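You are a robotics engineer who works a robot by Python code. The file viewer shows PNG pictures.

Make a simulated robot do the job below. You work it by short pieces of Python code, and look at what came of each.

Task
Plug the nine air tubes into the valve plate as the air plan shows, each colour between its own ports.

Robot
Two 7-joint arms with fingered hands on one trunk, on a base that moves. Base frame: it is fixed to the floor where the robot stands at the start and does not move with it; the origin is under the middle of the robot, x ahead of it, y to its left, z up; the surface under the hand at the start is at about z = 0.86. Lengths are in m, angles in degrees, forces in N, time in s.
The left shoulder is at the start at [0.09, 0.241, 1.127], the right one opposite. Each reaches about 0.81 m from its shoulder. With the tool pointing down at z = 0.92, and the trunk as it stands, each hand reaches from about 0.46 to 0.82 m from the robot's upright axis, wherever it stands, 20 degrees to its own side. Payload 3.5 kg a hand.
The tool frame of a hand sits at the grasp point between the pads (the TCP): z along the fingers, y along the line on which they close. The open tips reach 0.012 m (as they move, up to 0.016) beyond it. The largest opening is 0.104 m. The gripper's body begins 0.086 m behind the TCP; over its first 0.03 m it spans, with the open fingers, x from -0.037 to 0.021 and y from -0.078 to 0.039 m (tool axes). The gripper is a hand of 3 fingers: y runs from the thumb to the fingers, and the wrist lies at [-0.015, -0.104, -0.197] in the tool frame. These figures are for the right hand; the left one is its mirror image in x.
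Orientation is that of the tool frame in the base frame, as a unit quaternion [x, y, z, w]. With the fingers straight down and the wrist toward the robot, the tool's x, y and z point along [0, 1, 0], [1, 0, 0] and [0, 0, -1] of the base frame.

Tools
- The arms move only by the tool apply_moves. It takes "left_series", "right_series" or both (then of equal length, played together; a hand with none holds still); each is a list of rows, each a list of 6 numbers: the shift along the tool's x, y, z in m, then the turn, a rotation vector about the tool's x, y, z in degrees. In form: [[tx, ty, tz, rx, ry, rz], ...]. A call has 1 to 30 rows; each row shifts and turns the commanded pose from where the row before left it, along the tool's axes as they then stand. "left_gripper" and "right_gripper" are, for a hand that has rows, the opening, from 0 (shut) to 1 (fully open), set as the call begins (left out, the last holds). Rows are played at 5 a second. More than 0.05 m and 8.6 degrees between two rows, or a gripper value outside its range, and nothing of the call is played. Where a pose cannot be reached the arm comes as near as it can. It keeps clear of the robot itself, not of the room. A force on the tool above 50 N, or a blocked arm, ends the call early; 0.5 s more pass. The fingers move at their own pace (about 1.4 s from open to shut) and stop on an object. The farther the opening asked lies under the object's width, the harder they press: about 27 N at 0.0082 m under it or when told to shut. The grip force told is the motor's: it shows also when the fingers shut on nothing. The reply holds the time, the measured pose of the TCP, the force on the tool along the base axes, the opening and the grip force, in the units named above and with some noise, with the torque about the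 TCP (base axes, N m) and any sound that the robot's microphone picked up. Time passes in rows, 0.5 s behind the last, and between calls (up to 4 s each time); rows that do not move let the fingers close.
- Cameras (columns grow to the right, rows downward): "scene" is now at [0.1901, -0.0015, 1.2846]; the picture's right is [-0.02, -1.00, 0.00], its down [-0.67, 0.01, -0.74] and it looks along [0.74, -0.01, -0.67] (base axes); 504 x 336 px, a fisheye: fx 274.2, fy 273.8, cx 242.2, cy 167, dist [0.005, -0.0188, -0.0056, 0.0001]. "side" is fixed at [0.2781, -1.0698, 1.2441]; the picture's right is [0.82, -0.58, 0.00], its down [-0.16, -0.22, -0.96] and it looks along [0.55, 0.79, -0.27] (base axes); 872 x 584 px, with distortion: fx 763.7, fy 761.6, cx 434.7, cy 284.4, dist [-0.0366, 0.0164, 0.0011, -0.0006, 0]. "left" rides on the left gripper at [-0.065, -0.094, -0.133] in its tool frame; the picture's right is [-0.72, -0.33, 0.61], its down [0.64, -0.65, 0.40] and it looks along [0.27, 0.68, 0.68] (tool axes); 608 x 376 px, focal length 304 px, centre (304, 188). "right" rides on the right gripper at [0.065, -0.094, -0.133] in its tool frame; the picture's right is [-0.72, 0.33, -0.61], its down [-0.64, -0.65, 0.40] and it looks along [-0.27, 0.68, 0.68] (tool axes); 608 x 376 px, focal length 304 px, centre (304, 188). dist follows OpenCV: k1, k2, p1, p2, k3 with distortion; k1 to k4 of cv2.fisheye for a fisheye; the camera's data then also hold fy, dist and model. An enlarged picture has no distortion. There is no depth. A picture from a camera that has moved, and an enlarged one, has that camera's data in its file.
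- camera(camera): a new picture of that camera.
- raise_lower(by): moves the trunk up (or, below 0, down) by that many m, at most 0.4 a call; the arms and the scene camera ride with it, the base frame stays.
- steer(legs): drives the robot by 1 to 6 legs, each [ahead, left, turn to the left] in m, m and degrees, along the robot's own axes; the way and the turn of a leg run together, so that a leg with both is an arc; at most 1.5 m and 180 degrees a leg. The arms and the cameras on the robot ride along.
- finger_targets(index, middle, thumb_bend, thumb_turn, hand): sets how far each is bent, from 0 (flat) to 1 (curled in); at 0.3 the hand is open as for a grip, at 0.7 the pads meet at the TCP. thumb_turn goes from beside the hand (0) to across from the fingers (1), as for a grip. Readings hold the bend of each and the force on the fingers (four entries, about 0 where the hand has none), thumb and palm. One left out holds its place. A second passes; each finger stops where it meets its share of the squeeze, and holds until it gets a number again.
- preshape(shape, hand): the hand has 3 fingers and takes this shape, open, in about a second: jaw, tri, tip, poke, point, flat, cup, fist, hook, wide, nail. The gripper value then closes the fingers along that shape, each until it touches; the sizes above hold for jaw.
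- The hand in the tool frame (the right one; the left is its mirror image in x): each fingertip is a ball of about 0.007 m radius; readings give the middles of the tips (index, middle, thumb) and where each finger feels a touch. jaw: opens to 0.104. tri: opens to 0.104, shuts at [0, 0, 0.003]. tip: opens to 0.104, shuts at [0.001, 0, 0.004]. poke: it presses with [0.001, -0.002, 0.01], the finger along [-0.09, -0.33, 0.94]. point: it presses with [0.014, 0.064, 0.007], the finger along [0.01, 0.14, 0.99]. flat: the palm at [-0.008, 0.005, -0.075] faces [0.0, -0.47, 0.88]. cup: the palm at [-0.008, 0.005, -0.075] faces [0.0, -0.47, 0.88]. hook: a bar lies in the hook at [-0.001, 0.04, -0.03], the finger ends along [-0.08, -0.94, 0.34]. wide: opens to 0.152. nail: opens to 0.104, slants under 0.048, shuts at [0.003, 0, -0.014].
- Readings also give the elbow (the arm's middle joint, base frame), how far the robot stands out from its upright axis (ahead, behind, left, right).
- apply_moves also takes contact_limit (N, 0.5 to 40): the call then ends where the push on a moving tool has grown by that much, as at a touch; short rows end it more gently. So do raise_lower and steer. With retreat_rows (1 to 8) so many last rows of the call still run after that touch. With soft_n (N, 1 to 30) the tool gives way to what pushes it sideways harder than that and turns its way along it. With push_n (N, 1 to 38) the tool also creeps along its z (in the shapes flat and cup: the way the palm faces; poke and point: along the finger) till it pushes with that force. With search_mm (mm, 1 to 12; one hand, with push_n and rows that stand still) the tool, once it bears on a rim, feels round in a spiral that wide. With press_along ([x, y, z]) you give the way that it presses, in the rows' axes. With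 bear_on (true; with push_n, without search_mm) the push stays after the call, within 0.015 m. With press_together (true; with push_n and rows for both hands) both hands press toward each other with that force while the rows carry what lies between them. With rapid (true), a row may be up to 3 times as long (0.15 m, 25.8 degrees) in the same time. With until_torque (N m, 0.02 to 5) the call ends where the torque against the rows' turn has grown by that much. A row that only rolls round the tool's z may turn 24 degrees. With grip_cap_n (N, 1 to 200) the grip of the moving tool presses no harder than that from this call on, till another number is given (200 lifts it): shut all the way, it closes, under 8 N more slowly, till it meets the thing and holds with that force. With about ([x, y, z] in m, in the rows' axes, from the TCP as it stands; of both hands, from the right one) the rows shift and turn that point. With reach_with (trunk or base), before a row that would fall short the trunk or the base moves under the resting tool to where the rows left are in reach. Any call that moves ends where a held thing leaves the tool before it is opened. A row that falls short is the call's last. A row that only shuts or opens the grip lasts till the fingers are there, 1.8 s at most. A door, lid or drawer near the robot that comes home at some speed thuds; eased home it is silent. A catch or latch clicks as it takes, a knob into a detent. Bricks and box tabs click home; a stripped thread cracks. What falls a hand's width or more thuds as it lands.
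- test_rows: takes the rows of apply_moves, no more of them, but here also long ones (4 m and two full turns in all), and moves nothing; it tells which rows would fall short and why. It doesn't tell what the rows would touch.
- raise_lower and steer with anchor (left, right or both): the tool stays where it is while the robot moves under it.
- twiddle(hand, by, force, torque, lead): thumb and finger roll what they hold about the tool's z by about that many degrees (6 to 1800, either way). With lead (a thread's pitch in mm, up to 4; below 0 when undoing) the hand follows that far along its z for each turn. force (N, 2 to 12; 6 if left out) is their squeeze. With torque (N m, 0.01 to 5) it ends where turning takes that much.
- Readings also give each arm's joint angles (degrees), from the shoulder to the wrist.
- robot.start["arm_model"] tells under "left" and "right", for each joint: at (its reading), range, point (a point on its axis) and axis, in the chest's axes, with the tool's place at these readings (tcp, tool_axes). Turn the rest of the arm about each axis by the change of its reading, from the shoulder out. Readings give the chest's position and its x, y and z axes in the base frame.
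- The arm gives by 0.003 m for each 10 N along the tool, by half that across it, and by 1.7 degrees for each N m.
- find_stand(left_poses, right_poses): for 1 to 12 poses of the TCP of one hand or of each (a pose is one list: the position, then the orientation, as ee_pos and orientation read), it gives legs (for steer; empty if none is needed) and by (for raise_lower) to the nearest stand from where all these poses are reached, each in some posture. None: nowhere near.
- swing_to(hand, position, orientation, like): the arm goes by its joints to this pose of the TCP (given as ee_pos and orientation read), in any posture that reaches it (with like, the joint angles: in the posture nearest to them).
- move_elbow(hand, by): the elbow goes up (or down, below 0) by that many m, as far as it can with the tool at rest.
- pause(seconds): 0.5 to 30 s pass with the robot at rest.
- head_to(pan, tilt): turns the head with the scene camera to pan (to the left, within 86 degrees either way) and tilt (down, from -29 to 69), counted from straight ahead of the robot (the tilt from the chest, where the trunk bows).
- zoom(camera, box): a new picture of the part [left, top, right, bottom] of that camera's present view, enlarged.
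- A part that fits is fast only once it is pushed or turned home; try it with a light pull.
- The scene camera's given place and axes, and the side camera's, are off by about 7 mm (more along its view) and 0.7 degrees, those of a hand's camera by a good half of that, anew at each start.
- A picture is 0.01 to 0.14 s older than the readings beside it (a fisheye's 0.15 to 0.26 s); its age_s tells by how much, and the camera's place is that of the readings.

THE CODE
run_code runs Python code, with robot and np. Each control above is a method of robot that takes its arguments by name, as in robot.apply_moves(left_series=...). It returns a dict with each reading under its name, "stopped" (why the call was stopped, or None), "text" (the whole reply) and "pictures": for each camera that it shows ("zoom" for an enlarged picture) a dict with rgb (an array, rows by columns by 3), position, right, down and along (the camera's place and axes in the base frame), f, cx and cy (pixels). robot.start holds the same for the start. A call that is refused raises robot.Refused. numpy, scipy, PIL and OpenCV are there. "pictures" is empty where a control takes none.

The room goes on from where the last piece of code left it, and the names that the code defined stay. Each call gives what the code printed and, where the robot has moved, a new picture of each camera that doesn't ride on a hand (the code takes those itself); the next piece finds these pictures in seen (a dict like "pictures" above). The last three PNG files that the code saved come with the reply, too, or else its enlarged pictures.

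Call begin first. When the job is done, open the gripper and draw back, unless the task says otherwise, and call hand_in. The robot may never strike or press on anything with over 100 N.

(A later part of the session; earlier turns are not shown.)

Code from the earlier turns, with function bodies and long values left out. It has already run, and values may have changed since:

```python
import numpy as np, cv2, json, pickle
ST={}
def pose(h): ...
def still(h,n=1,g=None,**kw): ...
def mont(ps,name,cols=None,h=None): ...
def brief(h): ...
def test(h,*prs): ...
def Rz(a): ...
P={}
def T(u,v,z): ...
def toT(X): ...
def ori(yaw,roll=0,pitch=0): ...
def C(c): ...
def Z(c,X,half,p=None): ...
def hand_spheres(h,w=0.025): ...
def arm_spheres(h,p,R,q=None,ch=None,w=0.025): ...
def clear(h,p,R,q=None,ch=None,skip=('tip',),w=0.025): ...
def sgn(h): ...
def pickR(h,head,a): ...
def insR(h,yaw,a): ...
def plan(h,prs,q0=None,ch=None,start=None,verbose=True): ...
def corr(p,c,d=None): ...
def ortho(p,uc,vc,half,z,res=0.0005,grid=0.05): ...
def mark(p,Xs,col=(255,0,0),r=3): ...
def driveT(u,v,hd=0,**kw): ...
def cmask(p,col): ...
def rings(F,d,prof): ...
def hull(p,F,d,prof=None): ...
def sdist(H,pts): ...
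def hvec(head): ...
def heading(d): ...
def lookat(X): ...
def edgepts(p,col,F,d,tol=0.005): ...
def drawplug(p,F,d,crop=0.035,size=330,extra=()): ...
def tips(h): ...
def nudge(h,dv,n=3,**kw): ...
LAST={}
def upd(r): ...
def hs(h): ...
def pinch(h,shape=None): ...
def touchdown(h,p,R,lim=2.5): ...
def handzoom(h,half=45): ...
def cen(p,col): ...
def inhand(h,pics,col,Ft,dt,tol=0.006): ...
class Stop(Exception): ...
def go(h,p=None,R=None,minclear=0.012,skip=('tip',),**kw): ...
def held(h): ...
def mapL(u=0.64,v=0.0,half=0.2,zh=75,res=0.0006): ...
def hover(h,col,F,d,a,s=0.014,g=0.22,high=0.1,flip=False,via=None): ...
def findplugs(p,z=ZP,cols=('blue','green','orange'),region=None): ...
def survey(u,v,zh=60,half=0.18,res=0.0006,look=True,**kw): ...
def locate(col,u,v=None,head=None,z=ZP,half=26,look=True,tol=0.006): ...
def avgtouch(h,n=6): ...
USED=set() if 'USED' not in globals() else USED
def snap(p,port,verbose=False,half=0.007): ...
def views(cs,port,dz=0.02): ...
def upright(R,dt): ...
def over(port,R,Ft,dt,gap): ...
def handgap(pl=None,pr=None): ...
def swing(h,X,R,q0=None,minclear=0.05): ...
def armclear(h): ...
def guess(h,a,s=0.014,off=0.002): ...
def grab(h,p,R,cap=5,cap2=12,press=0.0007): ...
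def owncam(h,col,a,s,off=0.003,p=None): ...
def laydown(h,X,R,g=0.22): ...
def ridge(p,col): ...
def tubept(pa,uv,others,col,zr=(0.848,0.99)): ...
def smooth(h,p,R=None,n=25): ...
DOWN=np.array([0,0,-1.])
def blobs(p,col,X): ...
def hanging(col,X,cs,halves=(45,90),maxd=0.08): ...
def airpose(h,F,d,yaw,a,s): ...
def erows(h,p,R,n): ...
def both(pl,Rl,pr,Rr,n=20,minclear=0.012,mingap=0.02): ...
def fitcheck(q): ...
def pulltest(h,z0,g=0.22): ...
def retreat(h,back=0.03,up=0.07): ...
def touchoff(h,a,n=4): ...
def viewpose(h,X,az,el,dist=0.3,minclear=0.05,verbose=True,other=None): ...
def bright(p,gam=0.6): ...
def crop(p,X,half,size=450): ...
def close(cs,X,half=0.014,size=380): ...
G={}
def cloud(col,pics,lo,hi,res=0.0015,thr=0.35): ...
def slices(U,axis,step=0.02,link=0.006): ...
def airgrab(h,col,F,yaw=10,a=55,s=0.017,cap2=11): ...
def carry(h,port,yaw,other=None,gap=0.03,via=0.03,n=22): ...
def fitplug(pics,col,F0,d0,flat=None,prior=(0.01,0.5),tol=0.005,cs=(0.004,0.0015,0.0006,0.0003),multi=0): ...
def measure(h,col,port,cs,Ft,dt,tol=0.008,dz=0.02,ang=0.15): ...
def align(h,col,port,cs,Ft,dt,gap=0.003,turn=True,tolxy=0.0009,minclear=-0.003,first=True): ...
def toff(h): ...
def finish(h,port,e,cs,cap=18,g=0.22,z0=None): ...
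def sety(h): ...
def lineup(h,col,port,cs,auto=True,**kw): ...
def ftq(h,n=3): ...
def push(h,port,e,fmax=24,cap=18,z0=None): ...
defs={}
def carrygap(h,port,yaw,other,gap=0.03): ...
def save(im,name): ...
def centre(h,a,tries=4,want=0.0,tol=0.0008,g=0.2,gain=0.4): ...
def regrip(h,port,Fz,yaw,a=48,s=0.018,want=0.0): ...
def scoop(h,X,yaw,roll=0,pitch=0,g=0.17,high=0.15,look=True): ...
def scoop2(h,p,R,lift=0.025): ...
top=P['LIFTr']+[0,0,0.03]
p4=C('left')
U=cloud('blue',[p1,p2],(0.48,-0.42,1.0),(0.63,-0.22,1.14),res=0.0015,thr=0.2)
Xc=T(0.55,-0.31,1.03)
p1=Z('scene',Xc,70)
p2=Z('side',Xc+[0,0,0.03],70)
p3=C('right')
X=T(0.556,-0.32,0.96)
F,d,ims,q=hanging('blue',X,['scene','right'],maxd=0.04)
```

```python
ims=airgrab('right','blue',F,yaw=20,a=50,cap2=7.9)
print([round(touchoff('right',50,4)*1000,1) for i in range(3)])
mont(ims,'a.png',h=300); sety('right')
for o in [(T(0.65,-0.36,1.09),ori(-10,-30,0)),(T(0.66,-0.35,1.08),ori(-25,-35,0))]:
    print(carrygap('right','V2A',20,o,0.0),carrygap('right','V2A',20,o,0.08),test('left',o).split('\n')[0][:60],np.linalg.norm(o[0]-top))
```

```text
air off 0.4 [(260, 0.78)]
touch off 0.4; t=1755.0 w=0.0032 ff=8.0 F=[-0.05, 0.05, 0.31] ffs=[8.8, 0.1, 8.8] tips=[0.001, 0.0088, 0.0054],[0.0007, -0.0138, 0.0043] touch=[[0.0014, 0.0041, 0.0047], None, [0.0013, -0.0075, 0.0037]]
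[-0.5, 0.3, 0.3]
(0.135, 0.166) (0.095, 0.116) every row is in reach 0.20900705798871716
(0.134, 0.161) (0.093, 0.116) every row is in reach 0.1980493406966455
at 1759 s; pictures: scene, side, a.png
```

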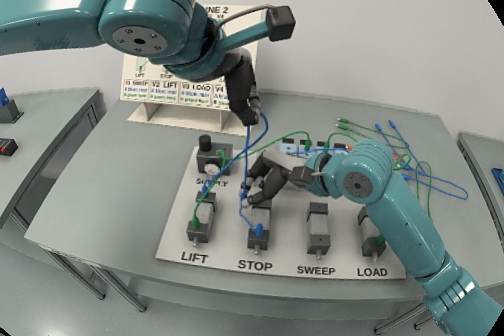

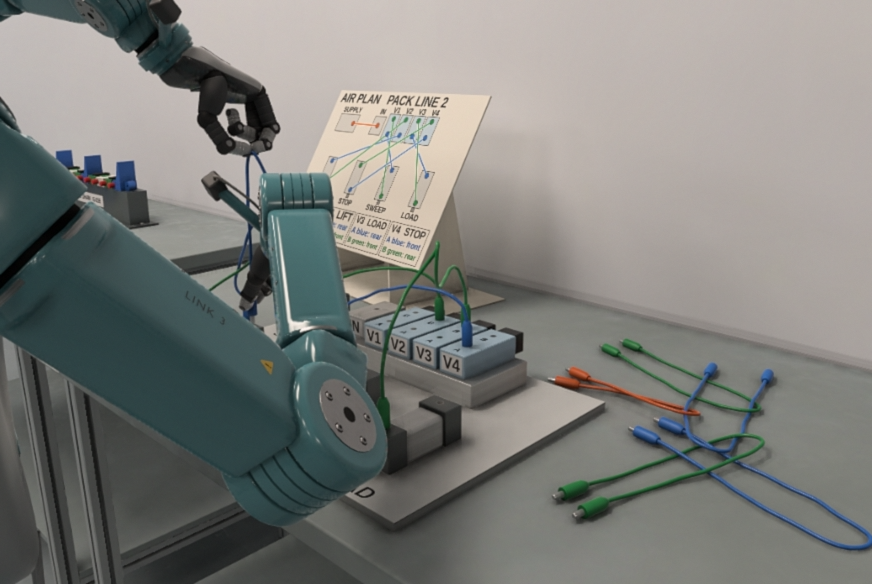

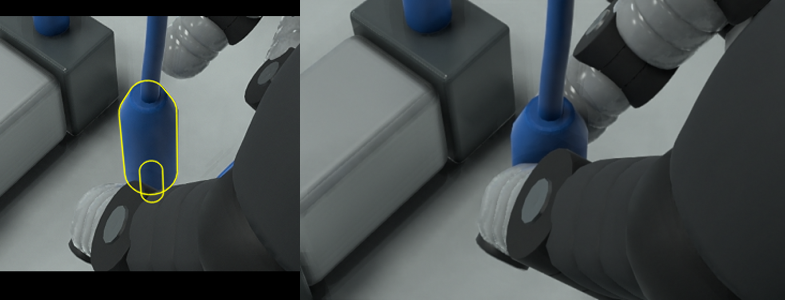

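```python
Ft,dt=G['right']; R=Rz(20-heading(pose('right')[1][:,1]))@upright(pose('right')[1],dt)
pa=T(0.59,-0.385,1.0)-R@(Ft+dt*0.011)
both(T(0.585,-0.33,1.14),ori(5,-25,0),pa,R,n=16)
print(toT(ST['right_elbow'])); upd(robot.move_elbow(hand='right',by=0.15)); print(toT(ST['right_elbow']),brief('right'))
both(T(0.65,-0.37,1.13),ori(0,-30,0),over('V2A',R,Ft,dt,0.075)+T(0.008,0,0),R,n=20)
print(toT(ST['right_elbow']),touchoff('right',50,4))
X=P['V2A']+[0,0,0.05]; lookat(X)
mont([Z('scene',X,30),Z('left',X,70),Z('side',X,50)],'a.png',h=400)
```

```text
[ 0.3828 -0.7232  1.0202]
[ 0.4049 -0.7924  1.1644] right p=[ 0.6531 -0.2685  1.03  ] z=[-0.33  0.55 -0.77] y=[ 0.86  0.51 -0.  ] F=[0.0, -0.6, 0.6] w=0.0024 ff=8.5 q=[88.3, 43.4, -83.8, 110.4, 75.8, -40.6, 64.1]
[ 0.4275 -0.7584  1.1498] 0.00015496513733338893
at 1771 s; pictures: scene, side, a.png
```

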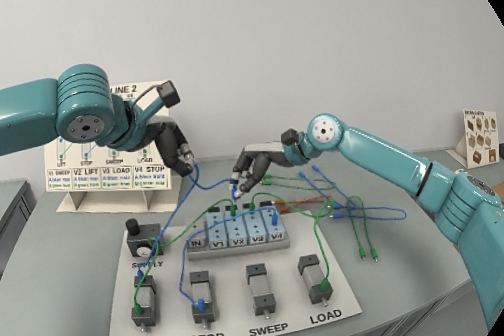

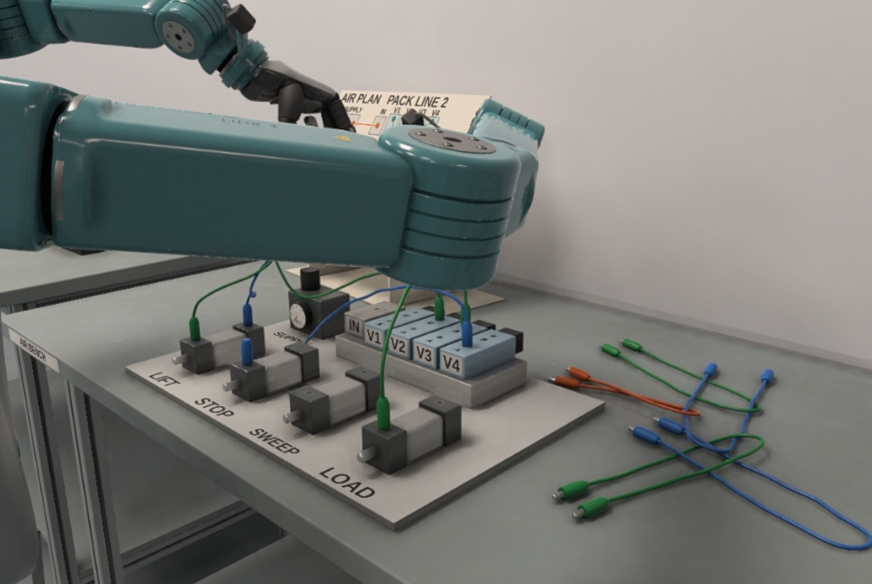

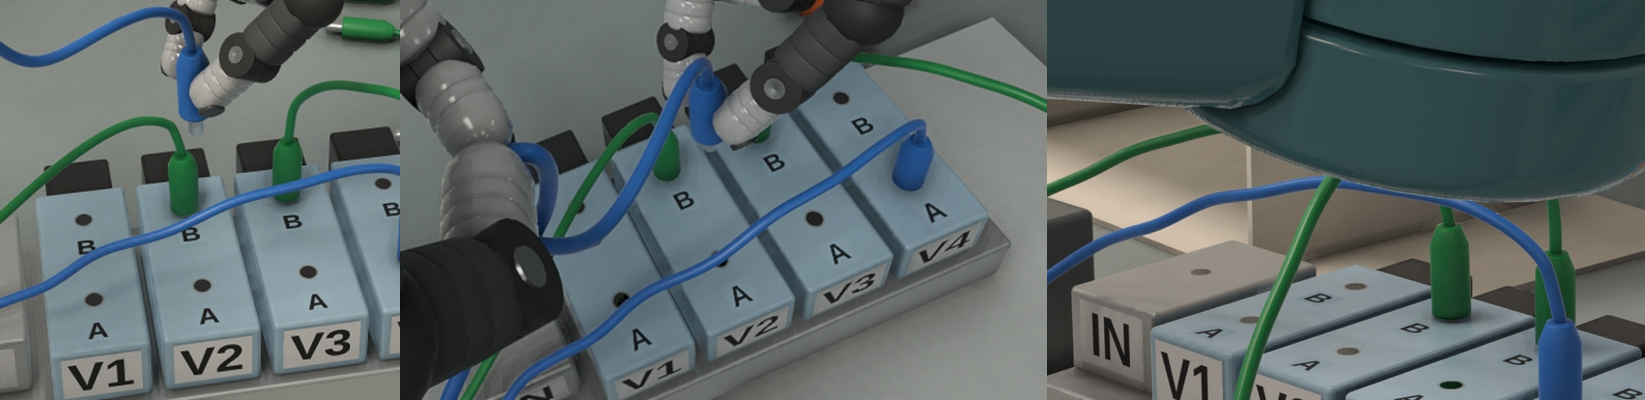

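```python
upd(robot.move_elbow(hand='right',by=0.05))
both(T(0.65,-0.365,1.085),ori(0,-30,0),over('V2A',R,Ft,dt,0.022)+T(0.004,0,0),R,n=18)
print(toT(ST['right_elbow']),touchoff('right',50,4),brief('right'))
X=P['V2A']+[0,0,0.03]
mont([Z('scene',X,22),Z('left',X,60),Z('side',X,40)],'a.png',h=380)
lineup('right','blue','V2A',['side','scene','left','right'],auto=False)
print(G['e'],touchoff('right',50,3))
```

```text
[ 0.4288 -0.7599  1.1767] -0.000349789178428677 right p=[ 0.7842 -0.3093  0.9728] z=[-0.33  0.56 -0.76] y=[0.86 0.51 0.  ] F=[-1.3, -0.7, -0.3] w=0.0008 ff=7.8 q=[93.2, 35.4, -100.0, 72.8, 125.1, -31.7, 10.0]
a=47 ytilt=1 s=16.5 off=-0.2 offy=-1.1 | tilt=3.3 tip [ 4.8 -1.2 21.8] [(176, 0.73), (221, 0.61), (0, 0), (165, 0.62)] [(5, [-0.0, -0.0]), (5, [-0.6, 0.5]), (2, [1.4, 0.4]), (4, [-0.5, 0.5])]
a=45 ytilt=1 s=17.8 off=-0.9 offy=-1.1 | tilt=2.0 tip [ 0.3 -0.5  4. ] [(178, 0.73), (216, 0.39), (143, 0.65), (168, 0.48)] [(4, [-0.0, -0.0]), (5, [-0.6, 0.6]), (2, [1.0, 0.8]), (3, [0.1, 1.5])]
[-0.0004  0.0005 -0.004 ] -0.00029263387704236754
at 1780 s; pictures: scene, side, a.png, b.png
```

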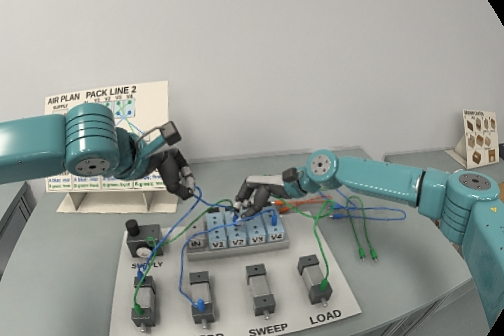

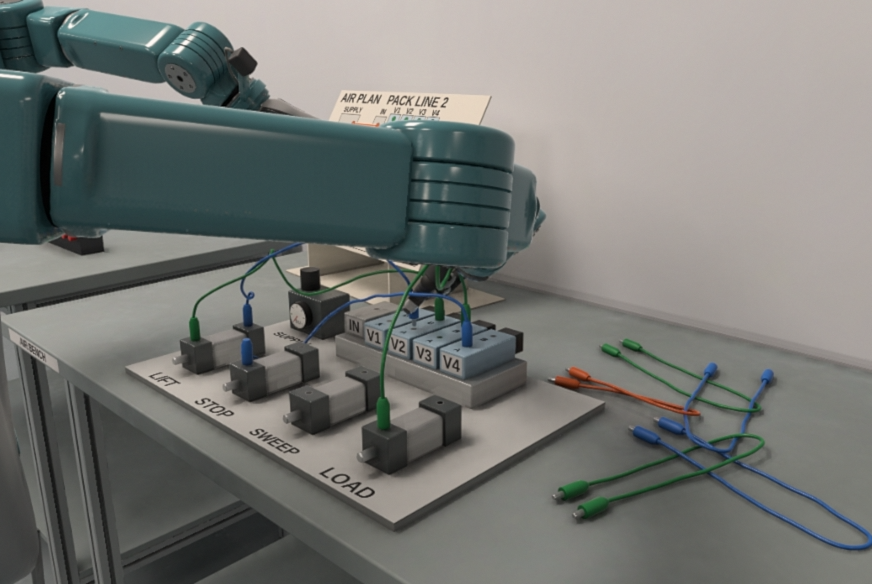

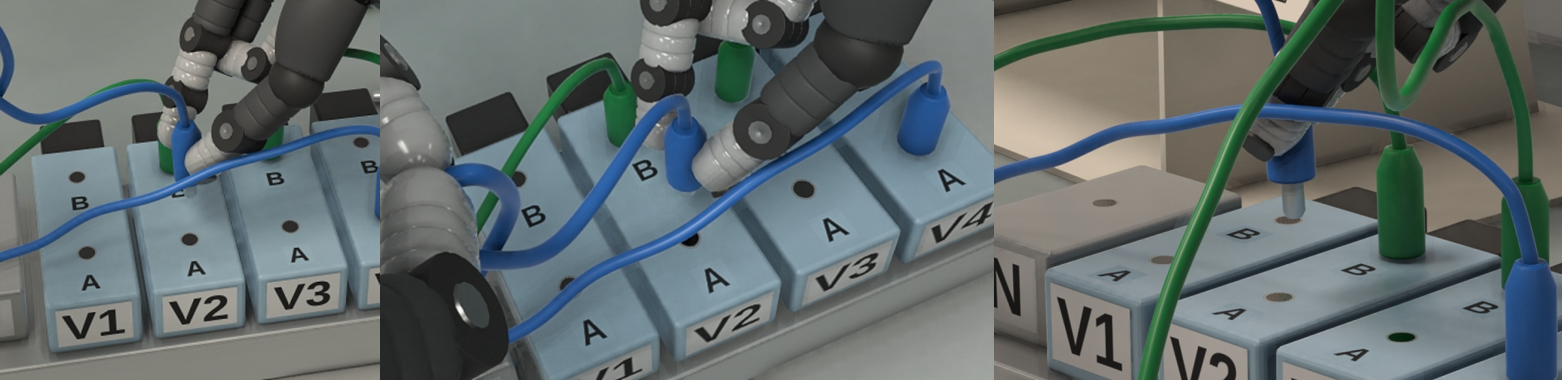

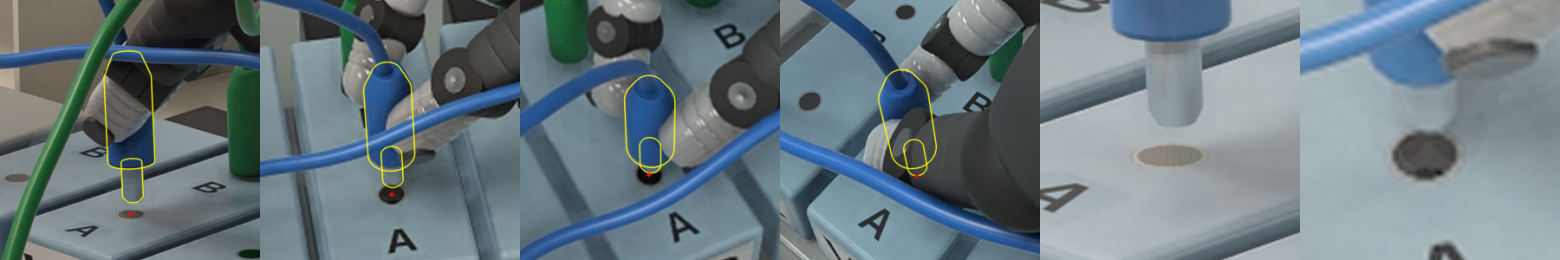

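```python
mont(finish('right','V2A',G['e'],['side','scene']),'a.png')
```

```text
push 0.9:0.8(-0.3,0.7)[-0] 1.4:0.8(-0.3,0.5)[1] 3.0:1.7(-1.0,1.4)[1] 3.5:2.4(-1.1,1.1)[-0] 4.0:3.7(-0.5,1.5)[1] 4.4:3.9(-1.1,1.5)[2] 3.9:3.4(-0.2,1.0)[1] 4.1:3.9(-0.1,0.9)[0] 5.3:5.2(-0.4,1.2)[1] firm 5.7:5.1(-0.3,0.7)[1] 4.9:6.8(-0.9,1.2)[2] 5.0:6.7(-0.6,0.9)[2] 5.3:8.4(-0.7,1.0)[2] 7.8:10.2(-1.0,-0.5)[1] 8.1:11.5(0.3,0.3)[-0] 8.3:13.4(0.4,0.1)[0] 7.1:15.3(-0.2,-0.4)[-0] 7.4:17.2(-0.3,0.1)[1] 8.0:18.1(-0.8,0.5)[0] 8.3:19.9(-1.2,0.2)[2] 8.3:20.1(-0.5,0.2)[0] 9.8:22.2(-0.2,-0.2)[1] 9.8:23.4(-0.4,-0.6)[1] 10.2:23.5(-0.4,-0.3)[1] 11.1:24.5(-0.6,-0.7)[0] LIMIT [-0.45 -0.82 24.48] [0.07, 0.03, 0.06] 
t=1809.7 w=0.0012 ff=17.7 F=[-0.45, -0.82, 24.48] ffs=[22.9, 0.0, 24.7] tips=[-0.0001, 0.009, 0.005],[0.0039, -0.0118, 0.0047] touch=[[0.0009, 0.0049, 0.0049], None, [0.0042, -0.0068, 0.0039]]
Traceback (most recent call last):
  File "code154", line 1, in <module>
    mont(finish('right','V2A',G['e'],['side','scene']),'a.png')
         ~~~~~~^^^^^^^^^^^^^^^^^^^^^^^^^^^^^^^^^^^^^^^
Stop: no snap
at 1810 s; pictures: scene, side, a.png
```

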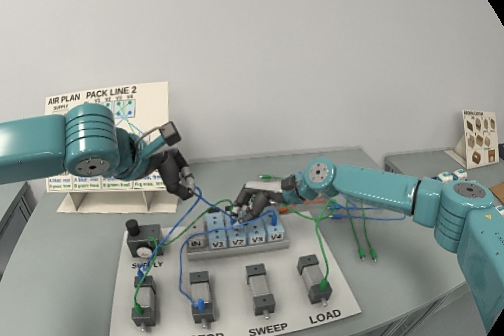

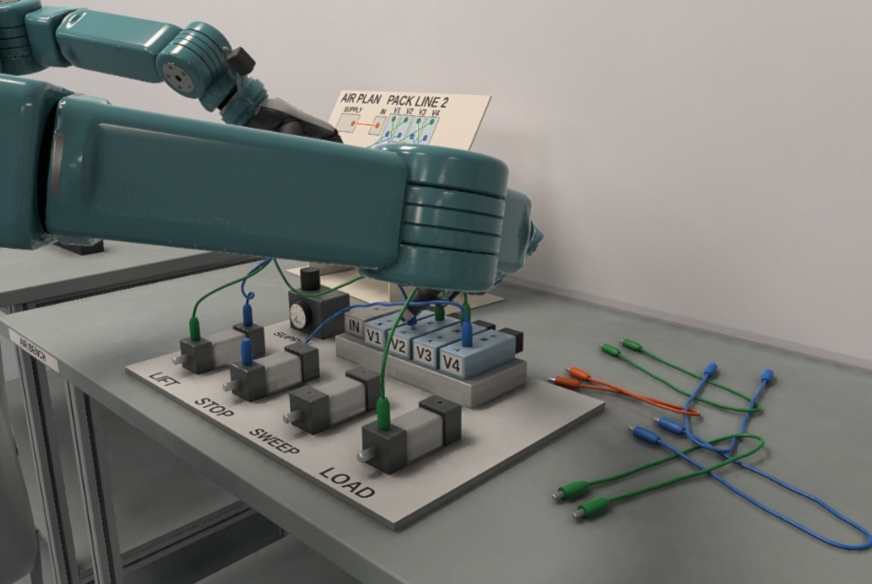

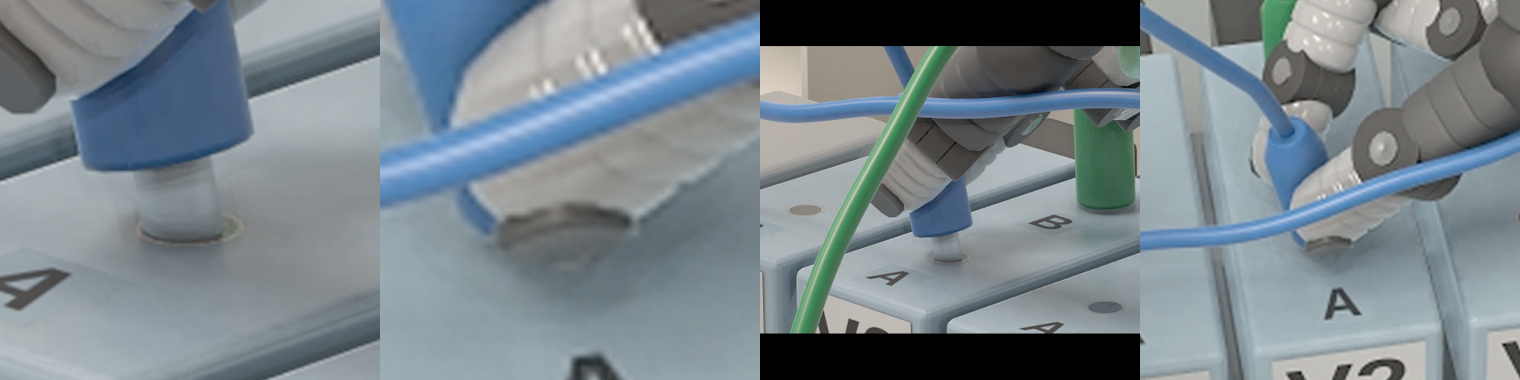

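```python
def pinchoff(h,port):
    p,R=pose(h); c=np.array(ST[h+'_fingertips']); return toT(p+R@((c[0]+c[2])/2)-P[port])*1000
print(pinchoff('right','V2A'))
for i in range(8):
    nudge('right',[0,0,0.003 if LAST['right_mean force'][2]>8 else 0.001],3); f=toT(np.array(LAST['right_mean force'])); print(f.round(1),pinchoff('right','V2A').round(1),end=' | ')
    if f[2]<2.5: break
still('right',2,g=0.0,grip_cap_n=11)
F,d,Ft,dt,ims,q=measure('right','blue','V2A',['side','scene','left','right'],*G['right'],dz=0.015); print(toT(d))
mont(ims,'a.png')
```

```text
[-1.0601  5.0329 18.1458]
[ 0.4  0.1 21. ] [-1.2  4.9 18.4] | [ 0.9  0.3 16.7] [-2.   5.1 19.9] | [ 2.4  1.4 13.3] [-2.8  4.2 20.2] | [2.  0.6 9.6] [-2.4  4.1 19.8] | [2.8 1.  5.2] [-3.5  3.2 21.1] | [3.  1.  3.9] [-3.8  3.1 21.3] | [ 0.9 -0.1  4. ] [-3.4  3.3 21.3] | [ 2.  -0.2  2.4] [-3.3  2.9 20.9] | a=36 ytilt=4 s=14.7 off=2.0 offy=0.2 | tilt=11.1 tip [ 0.6  0.1 -4.7] [(165, 0.7), (167, 0.42), (122, 0.62), (174, 0.28)] [(3, [-0.1, -0.1]), (3, [-1.0, 0.6]), (2, [1.0, 0.8]), (2, [-0.9, -0.2])]
[ 0.1086 -0.1597 -0.9812]
at 1818 s; pictures: scene, side, a.png
```

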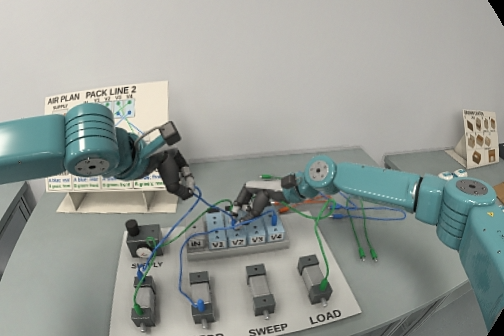

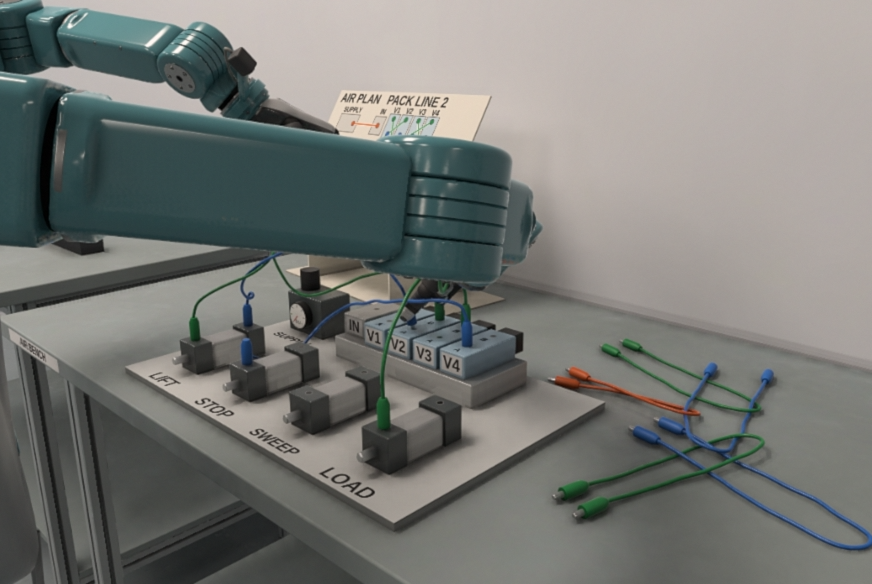

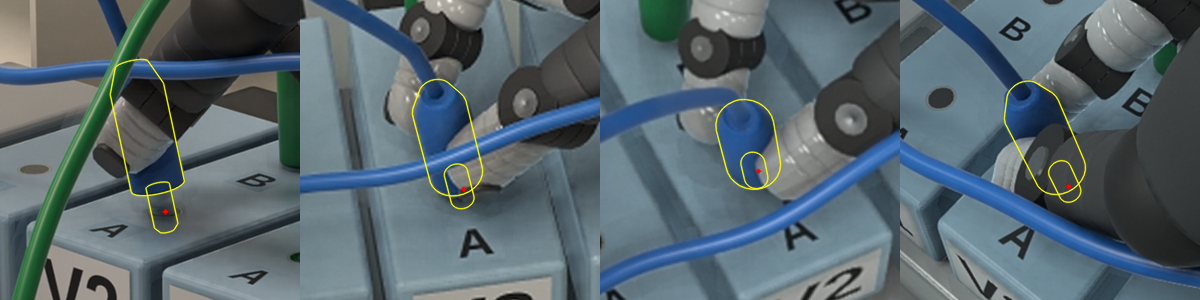

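```python
G['right']=(Ft,dt)
nudge('right',T(0.0014,-0.002,0.0005),2); nudge('right',T(0.0014,-0.002,0.0003),4); print(toT(np.array(LAST['right_mean force'])),pinchoff('right','V2A'),touchoff('right',45,3))
F,d,Ft,dt,ims,q=measure('right','blue','V2A',['side','scene','left','right'],*guess('right',45,0.015,0.001),dz=0.015); print(toT(d))
mont(ims,'a.png')
```

```text
[-1.7142  2.7166  2.55  ] [-0.7838  2.6542 21.9117] 0.0007778174593052021
a=40 ytilt=3 s=15.3 off=1.8 offy=-1.4 | tilt=6.5 tip [ 0.5  0.2 -4.5] [(168, 0.7), (203, 0.58), (140, 0.59), (173, 0.48)] [(4, [-0.1, 0.0]), (3, [-0.6, 0.5]), (2, [1.1, 0.8]), (2, [-1.0, 0.7])]
[ 0.0622 -0.0953 -0.9935]
at 1821 s; pictures: scene, side, a.png
```

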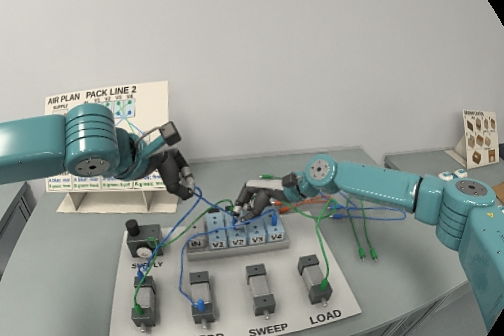

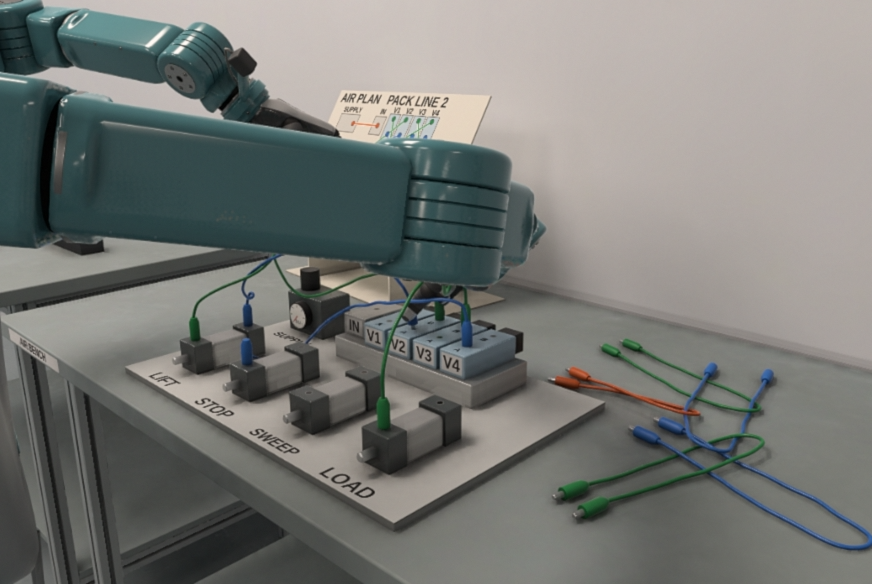

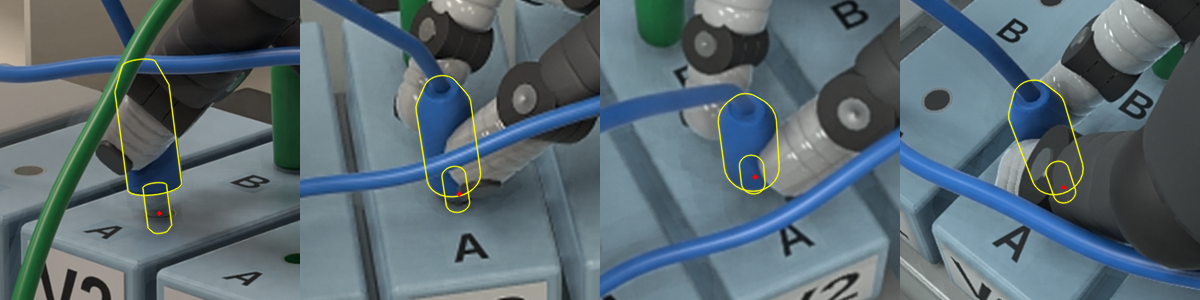

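```python
X=P['V3B']+[0,0,0.03]
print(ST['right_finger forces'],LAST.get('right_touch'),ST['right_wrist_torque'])
mont([Z('side',X,35),Z('left',X,50),Z('scene',X,18),Z('right',X,60)],'a.png',h=420,cols=2)
nm,Xs,r=arm_spheres('right',*pose('right'),np.array(ST['right_joint angles']),None,0.012)
for k in USED:
    if k=='V2A': continue
    A=P[k]; Q=np.c_[np.full(len(Xs),A[0]),np.full(len(Xs),A[1]),np.clip(Xs[:,2],A[2],A[2]+0.026)]; dd=np.linalg.norm(Xs-Q,axis=1)-r-0.006; i=dd.argmin(); print(k,nm[i],round(dd[i],4),toT(Xs[i]-A).round(3),r[i])
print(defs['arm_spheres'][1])
```

```text
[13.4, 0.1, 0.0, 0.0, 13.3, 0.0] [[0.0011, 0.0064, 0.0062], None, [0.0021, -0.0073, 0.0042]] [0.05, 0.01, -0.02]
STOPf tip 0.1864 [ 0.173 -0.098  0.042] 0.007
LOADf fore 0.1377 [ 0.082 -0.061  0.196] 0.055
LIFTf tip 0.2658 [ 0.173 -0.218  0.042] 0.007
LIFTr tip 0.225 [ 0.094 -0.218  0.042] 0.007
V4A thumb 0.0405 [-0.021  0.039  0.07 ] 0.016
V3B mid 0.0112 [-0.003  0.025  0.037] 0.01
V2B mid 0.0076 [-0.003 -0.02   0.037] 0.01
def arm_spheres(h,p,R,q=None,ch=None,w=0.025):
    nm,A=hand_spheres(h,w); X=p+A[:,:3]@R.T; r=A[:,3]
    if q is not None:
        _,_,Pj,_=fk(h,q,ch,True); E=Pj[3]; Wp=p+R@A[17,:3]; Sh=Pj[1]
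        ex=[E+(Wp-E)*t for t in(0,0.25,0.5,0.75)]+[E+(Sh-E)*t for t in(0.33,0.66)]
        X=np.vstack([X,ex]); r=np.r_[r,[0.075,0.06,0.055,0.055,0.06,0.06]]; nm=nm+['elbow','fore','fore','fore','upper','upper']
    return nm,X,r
at 1821 s; pictures: a.png
```

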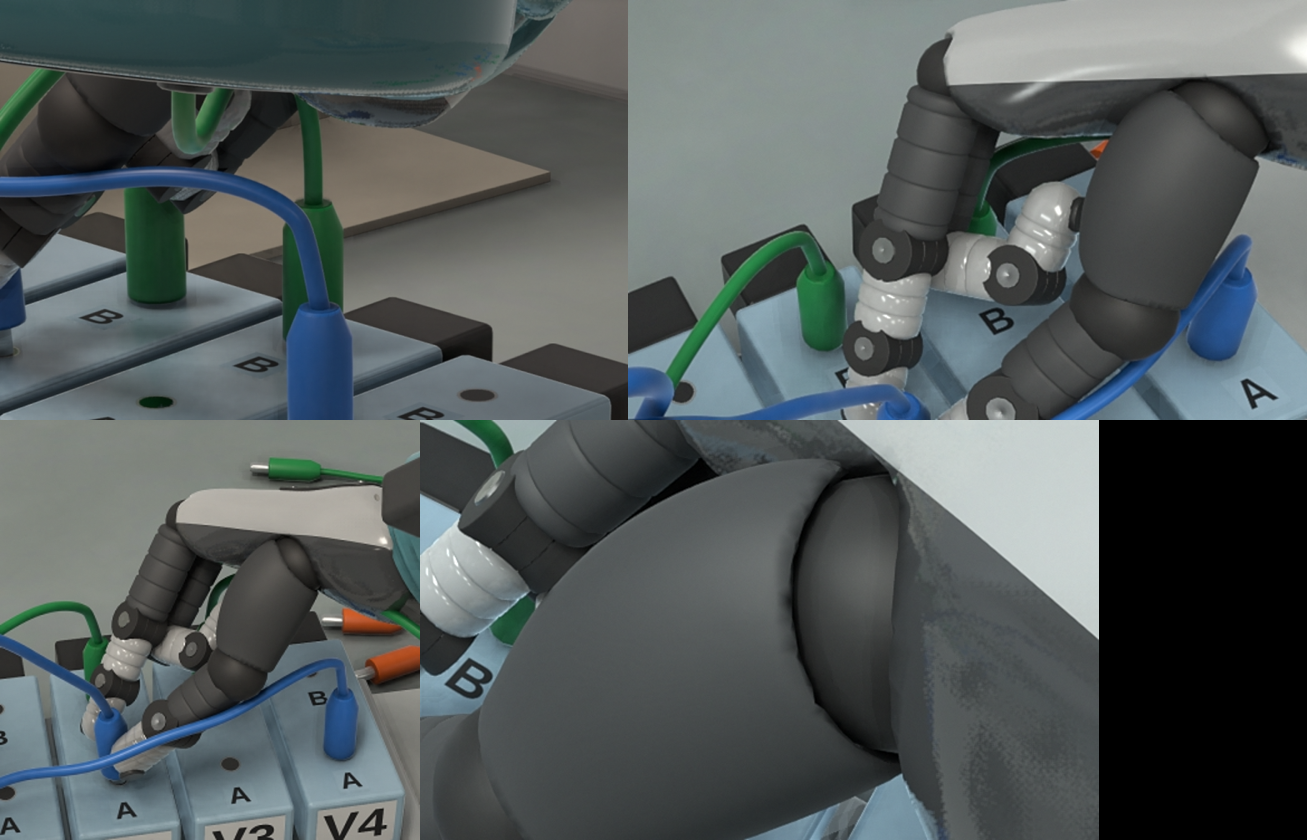

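```python
def straighten(h,col,port,cs,a=45,tol=2.5,n=4):
    for i in range(n):
        F,d,Ft,dt,ims,q=measure(h,col,port,cs,*G[h],dz=0.015); G[h]=(Ft,dt)
        if np.degrees(np.arccos(-d[2]))<tol or i==n-1: break
        nudge(h,[d[0]*0.022,d[1]*0.022,0],4); print(toT(np.array(LAST[h+'_mean force'])).round(1),'toff %.1f'%(toff(h)*1000))
    return F,d,ims
G['right']=(Ft,dt)
still('right',4,g=0.0,grip_cap_n=5); print(hs('right'))
F,d,ims=straighten('right','blue','V2A',['side','scene','left','right']); print(hs('right'))
mont(ims,'a.png')
```

```text
t=1822.2 w=0.0002 ff=5.2 F=[-1.4, 2.59, 2.88] ffs=[8.8, 0.0, 8.7] tips=[0.001, 0.0096, 0.0053],[0.0007, -0.0135, 0.0037] touch=[[0.0015, 0.0051, 0.0055], None, [0.0014, -0.0089, 0.0047]]
a=41 ytilt=3 s=15.5 off=1.5 offy=-2.0 | tilt=6.4 tip [ 0.4  0.1 -4.5] [(169, 0.7), (198, 0.53), (138, 0.57), (171, 0.47)] [(4, [-0.1, 0.0]), (3, [-0.4, 0.5]), (1, [1.0, 0.8]), (2, [-0.9, 0.8])]
[-1.9  3.3  3.2] toff 1.3
a=43 ytilt=3 s=15.3 off=1.8 offy=-0.7 | tilt=4.0 tip [ 0.5  0.4 -4.6] [(165, 0.7), (204, 0.6), (143, 0.62), (174, 0.47)] [(4, [-0.2, 0.0]), (3, [-0.5, 0.5]), (2, [1.1, -0.7]), (2, [0.9, 0.9])]
[-2.7  4.1  3.4] toff -0.1
a=44 ytilt=2 s=14.4 off=1.3 offy=-0.7 | tilt=2.3 tip [ 0.3  0.2 -4.5] [(162, 0.68), (207, 0.59), (152, 0.58), (173, 0.43)] [(4, [-0.1, 0.0]), (3, [-0.5, 0.5]), (1, [0.9, -0.8]), (2, [-1.2, 0.3])]
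t=1824.4 w=0.0003 ff=5.0 F=[-3.39, 3.51, 3.39] ffs=[7.8, 0.0, 8.8] tips=[0.001, 0.0096, 0.0053],[0.0023, -0.0123, 0.0042] touch=[[0.0009, 0.0055, 0.0048], None, [0.0022, -0.0078, 0.0048]]
at 1824 s; pictures: scene, side, a.png
```

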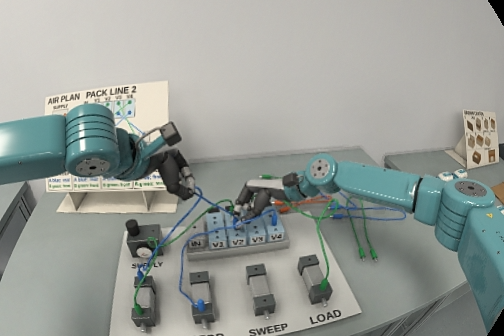

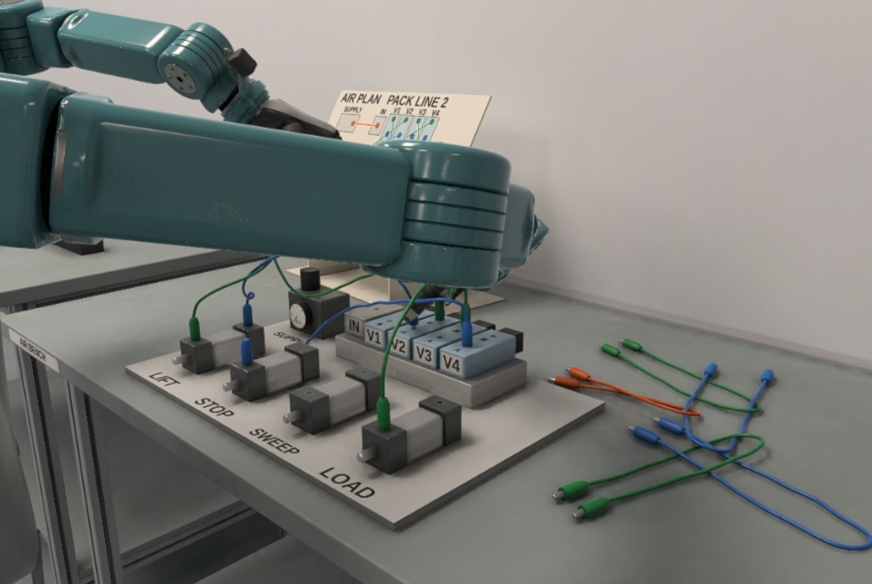

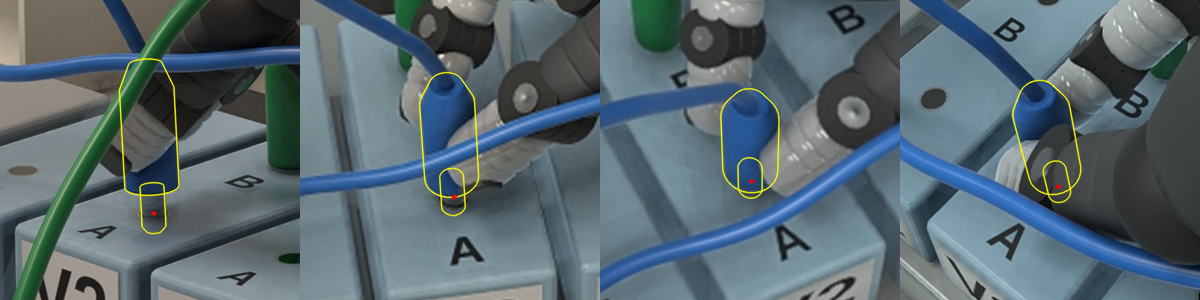

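```python
print(brief('left'))
tg=(T(0.66,-0.385,1.06),ori(0,-30,0)); print(handgap(pl=tg))
smooth('left',*tg,n=8); still('right',4); print(hs('right'),brief('left'))
F,d,ims=straighten('right','blue','V2A',['side','scene','left','right']); print(hs('right'))
mont(ims,'a.png')
```

```text
left p=[ 0.7064 -0.238   1.0846] z=[ 0.09 -0.49 -0.87] y=[ 0.98  0.19 -0.  ] F=[1.0, -1.4, -2.6] w=0.0001 ff=9.8 q=[116.4, 29.3, -105.2, 103.5, 68.7, -47.3, 97.7]
0.11
t=1827.3 w=0.0003 ff=5.3 F=[-0.99, 0.85, 2.89] ffs=[8.0, 0.0, 8.7] tips=[0.001, 0.0096, 0.0053],[0.0023, -0.0123, 0.0042] touch=[[0.0007, 0.0045, 0.0052], None, [0.0018, -0.0084, 0.0044]] left p=[ 0.7197 -0.2554  1.0603] z=[ 0.09 -0.49 -0.87] y=[ 0.98  0.18 -0.  ] F=[0.9, 0.5, 1.0] w=0.0001 ff=10.2 q=[112.9, 25.6, -105.5, 99.9, 65.4, -46.0, 98.9]
a=50 ytilt=2 s=14.6 off=1.1 offy=-2.0 | tilt=3.0 tip [ 0.7  0.2 -4.9] [(163, 0.65), (222, 0.54), (156, 0.54), (176, 0.28)] [(3, [-0.1, -0.1]), (3, [-0.6, 0.5]), (1, [-0.7, -1.5]), (3, [-1.8, 0.0])]
[-1.8  0.6  1.7] toff -0.7
a=48 ytilt=-1 s=15.3 off=2.2 offy=0.5 | tilt=2.4 tip [ 1.   0.7 -5.2] [(162, 0.67), (223, 0.2), (154, 0.4), (172, 0.47)] [(4, [-0.0, 0.0]), (3, [-0.5, 0.5]), (1, [0.2, 0.5]), (4, [-0.9, 0.2])]
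t=1828.4 w=0.0003 ff=5.1 F=[-1.9, 0.28, 1.66] ffs=[7.3, 0.0, 8.9] tips=[0.001, 0.0096, 0.0053],[0.0023, -0.0123, 0.0042] touch=[[0.0009, 0.0044, 0.0051], None, [0.0017, -0.0075, 0.0042]]
at 1828 s; pictures: scene, side, a.png
```

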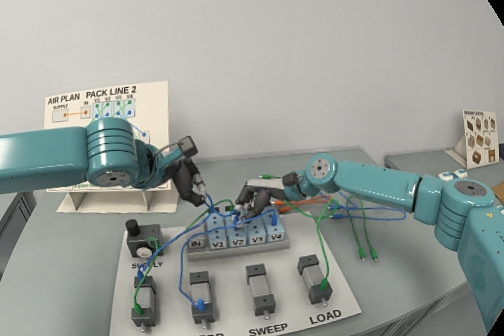

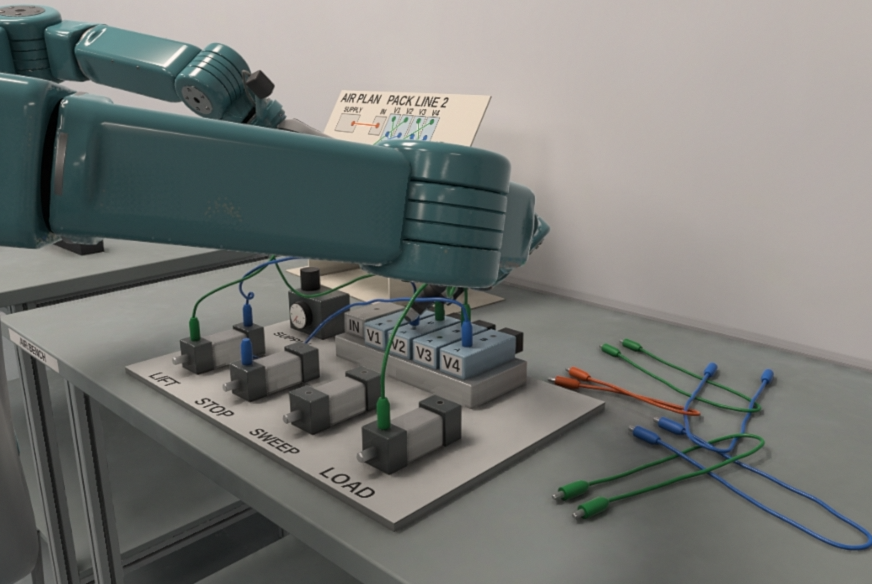

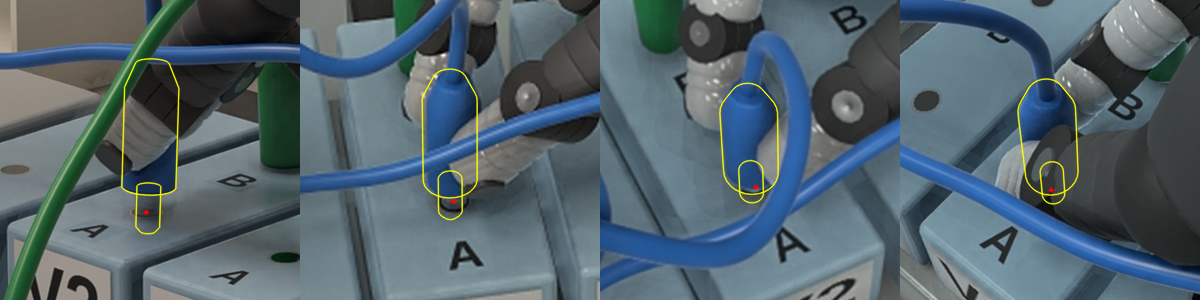

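```python
mont(finish('right','V2A',None,['side','scene'],cap=18,z0=pose('right')[0][2]+0.0052),'a.png')
```

```text
push 5.3:2.3(-0.6,0.5)[0] 5.5:3.4(-0.7,0.5)[-1] 5.3:4.9(-0.4,0.6)[0] firm 5.8:5.7(-0.1,0.3)[-0] 5.6:7.4(-0.2,-0.1)[1] 5.8:7.8(-0.5,-0.0)[0] 8.0:10.5(-0.2,-0.0)[-1] 8.1:12.5(-1.0,-0.2)[1] 9.9:14.1(0.1,-0.4)[0] 10.2:15.0(-1.1,-0.2)[-0] 12.2:12.1(-0.5,0.1)[1] SNAP
pull 12.0:9.3 11.6:6.4 11.1:2.9 11.1:2.6 10.6:0.7 10.3:-1.7 10.1:-2.9 HOLDS
at 1855 s; pictures: scene, side, a.png
```

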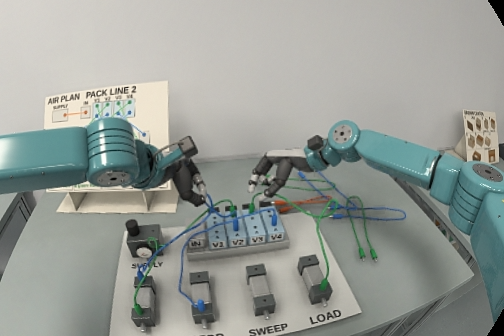

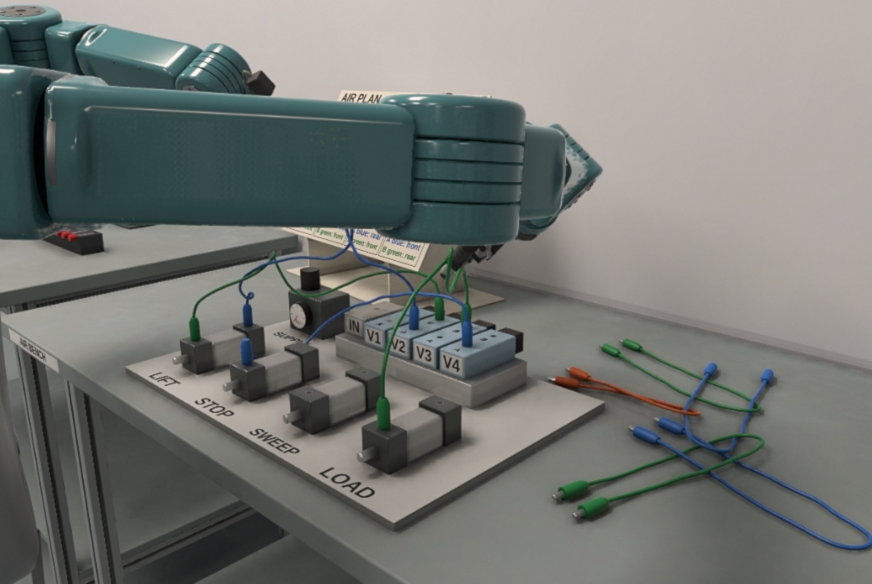

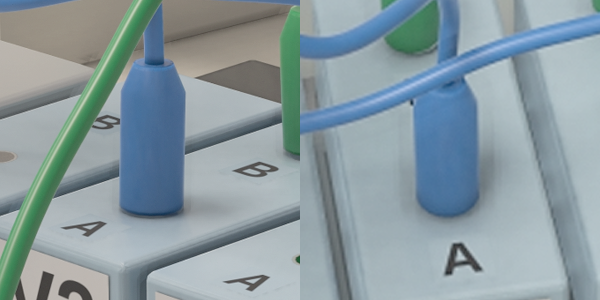

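```python
p0,R0=pose('right'); go('right',p0+[0,0,0.1],R0,quiet=True)
smooth('left',T(0.635,-0.375,1.06),ori(0,-30,0),n=8)
still('left',6,g=0.6)
p0,R0=pose('left'); go('left',p0-R0[:,2]*0.06+[0,0,0.03],R0,step=0.012,quiet=True)
go('left',T(0.56,-0.20,1.24),ori(-15,-25,-10),quiet=True)
go('right',T(0.62,-0.70,1.27),ori(20,15,-10),quiet=True)
lookat(T(0.65,-0.42,0.93)); p1=Z('scene',T(0.64,-0.41,0.94),95); p2=Z('side',T(0.64,-0.41,0.94),140)
mont([p1,p2],'a.png',h=620); print(brief('left'),brief('right'))
```

```text
left p=[ 0.5879 -0.0948  1.2393] z=[ 0.14 -0.43 -0.89] y=[ 0.99 -0.    0.16] F=[0.7, 0.1, -0.4] w=0.0625 ff=0.0 q=[137.1, 63.1, -95.1, 117.5, 100.9, -59.3, 56.4] right p=[ 0.7367 -0.5717  1.2697] z=[ 0.02  0.31 -0.95] y=[0.87 0.46 0.17] F=[0.2, 0.2, 0.0] w=0.0232 ff=0.1 q=[138.1, 67.0, -95.9, 88.0, 112.3, -72.9, 12.6]
at 1868 s; pictures: scene, side, a.png
```

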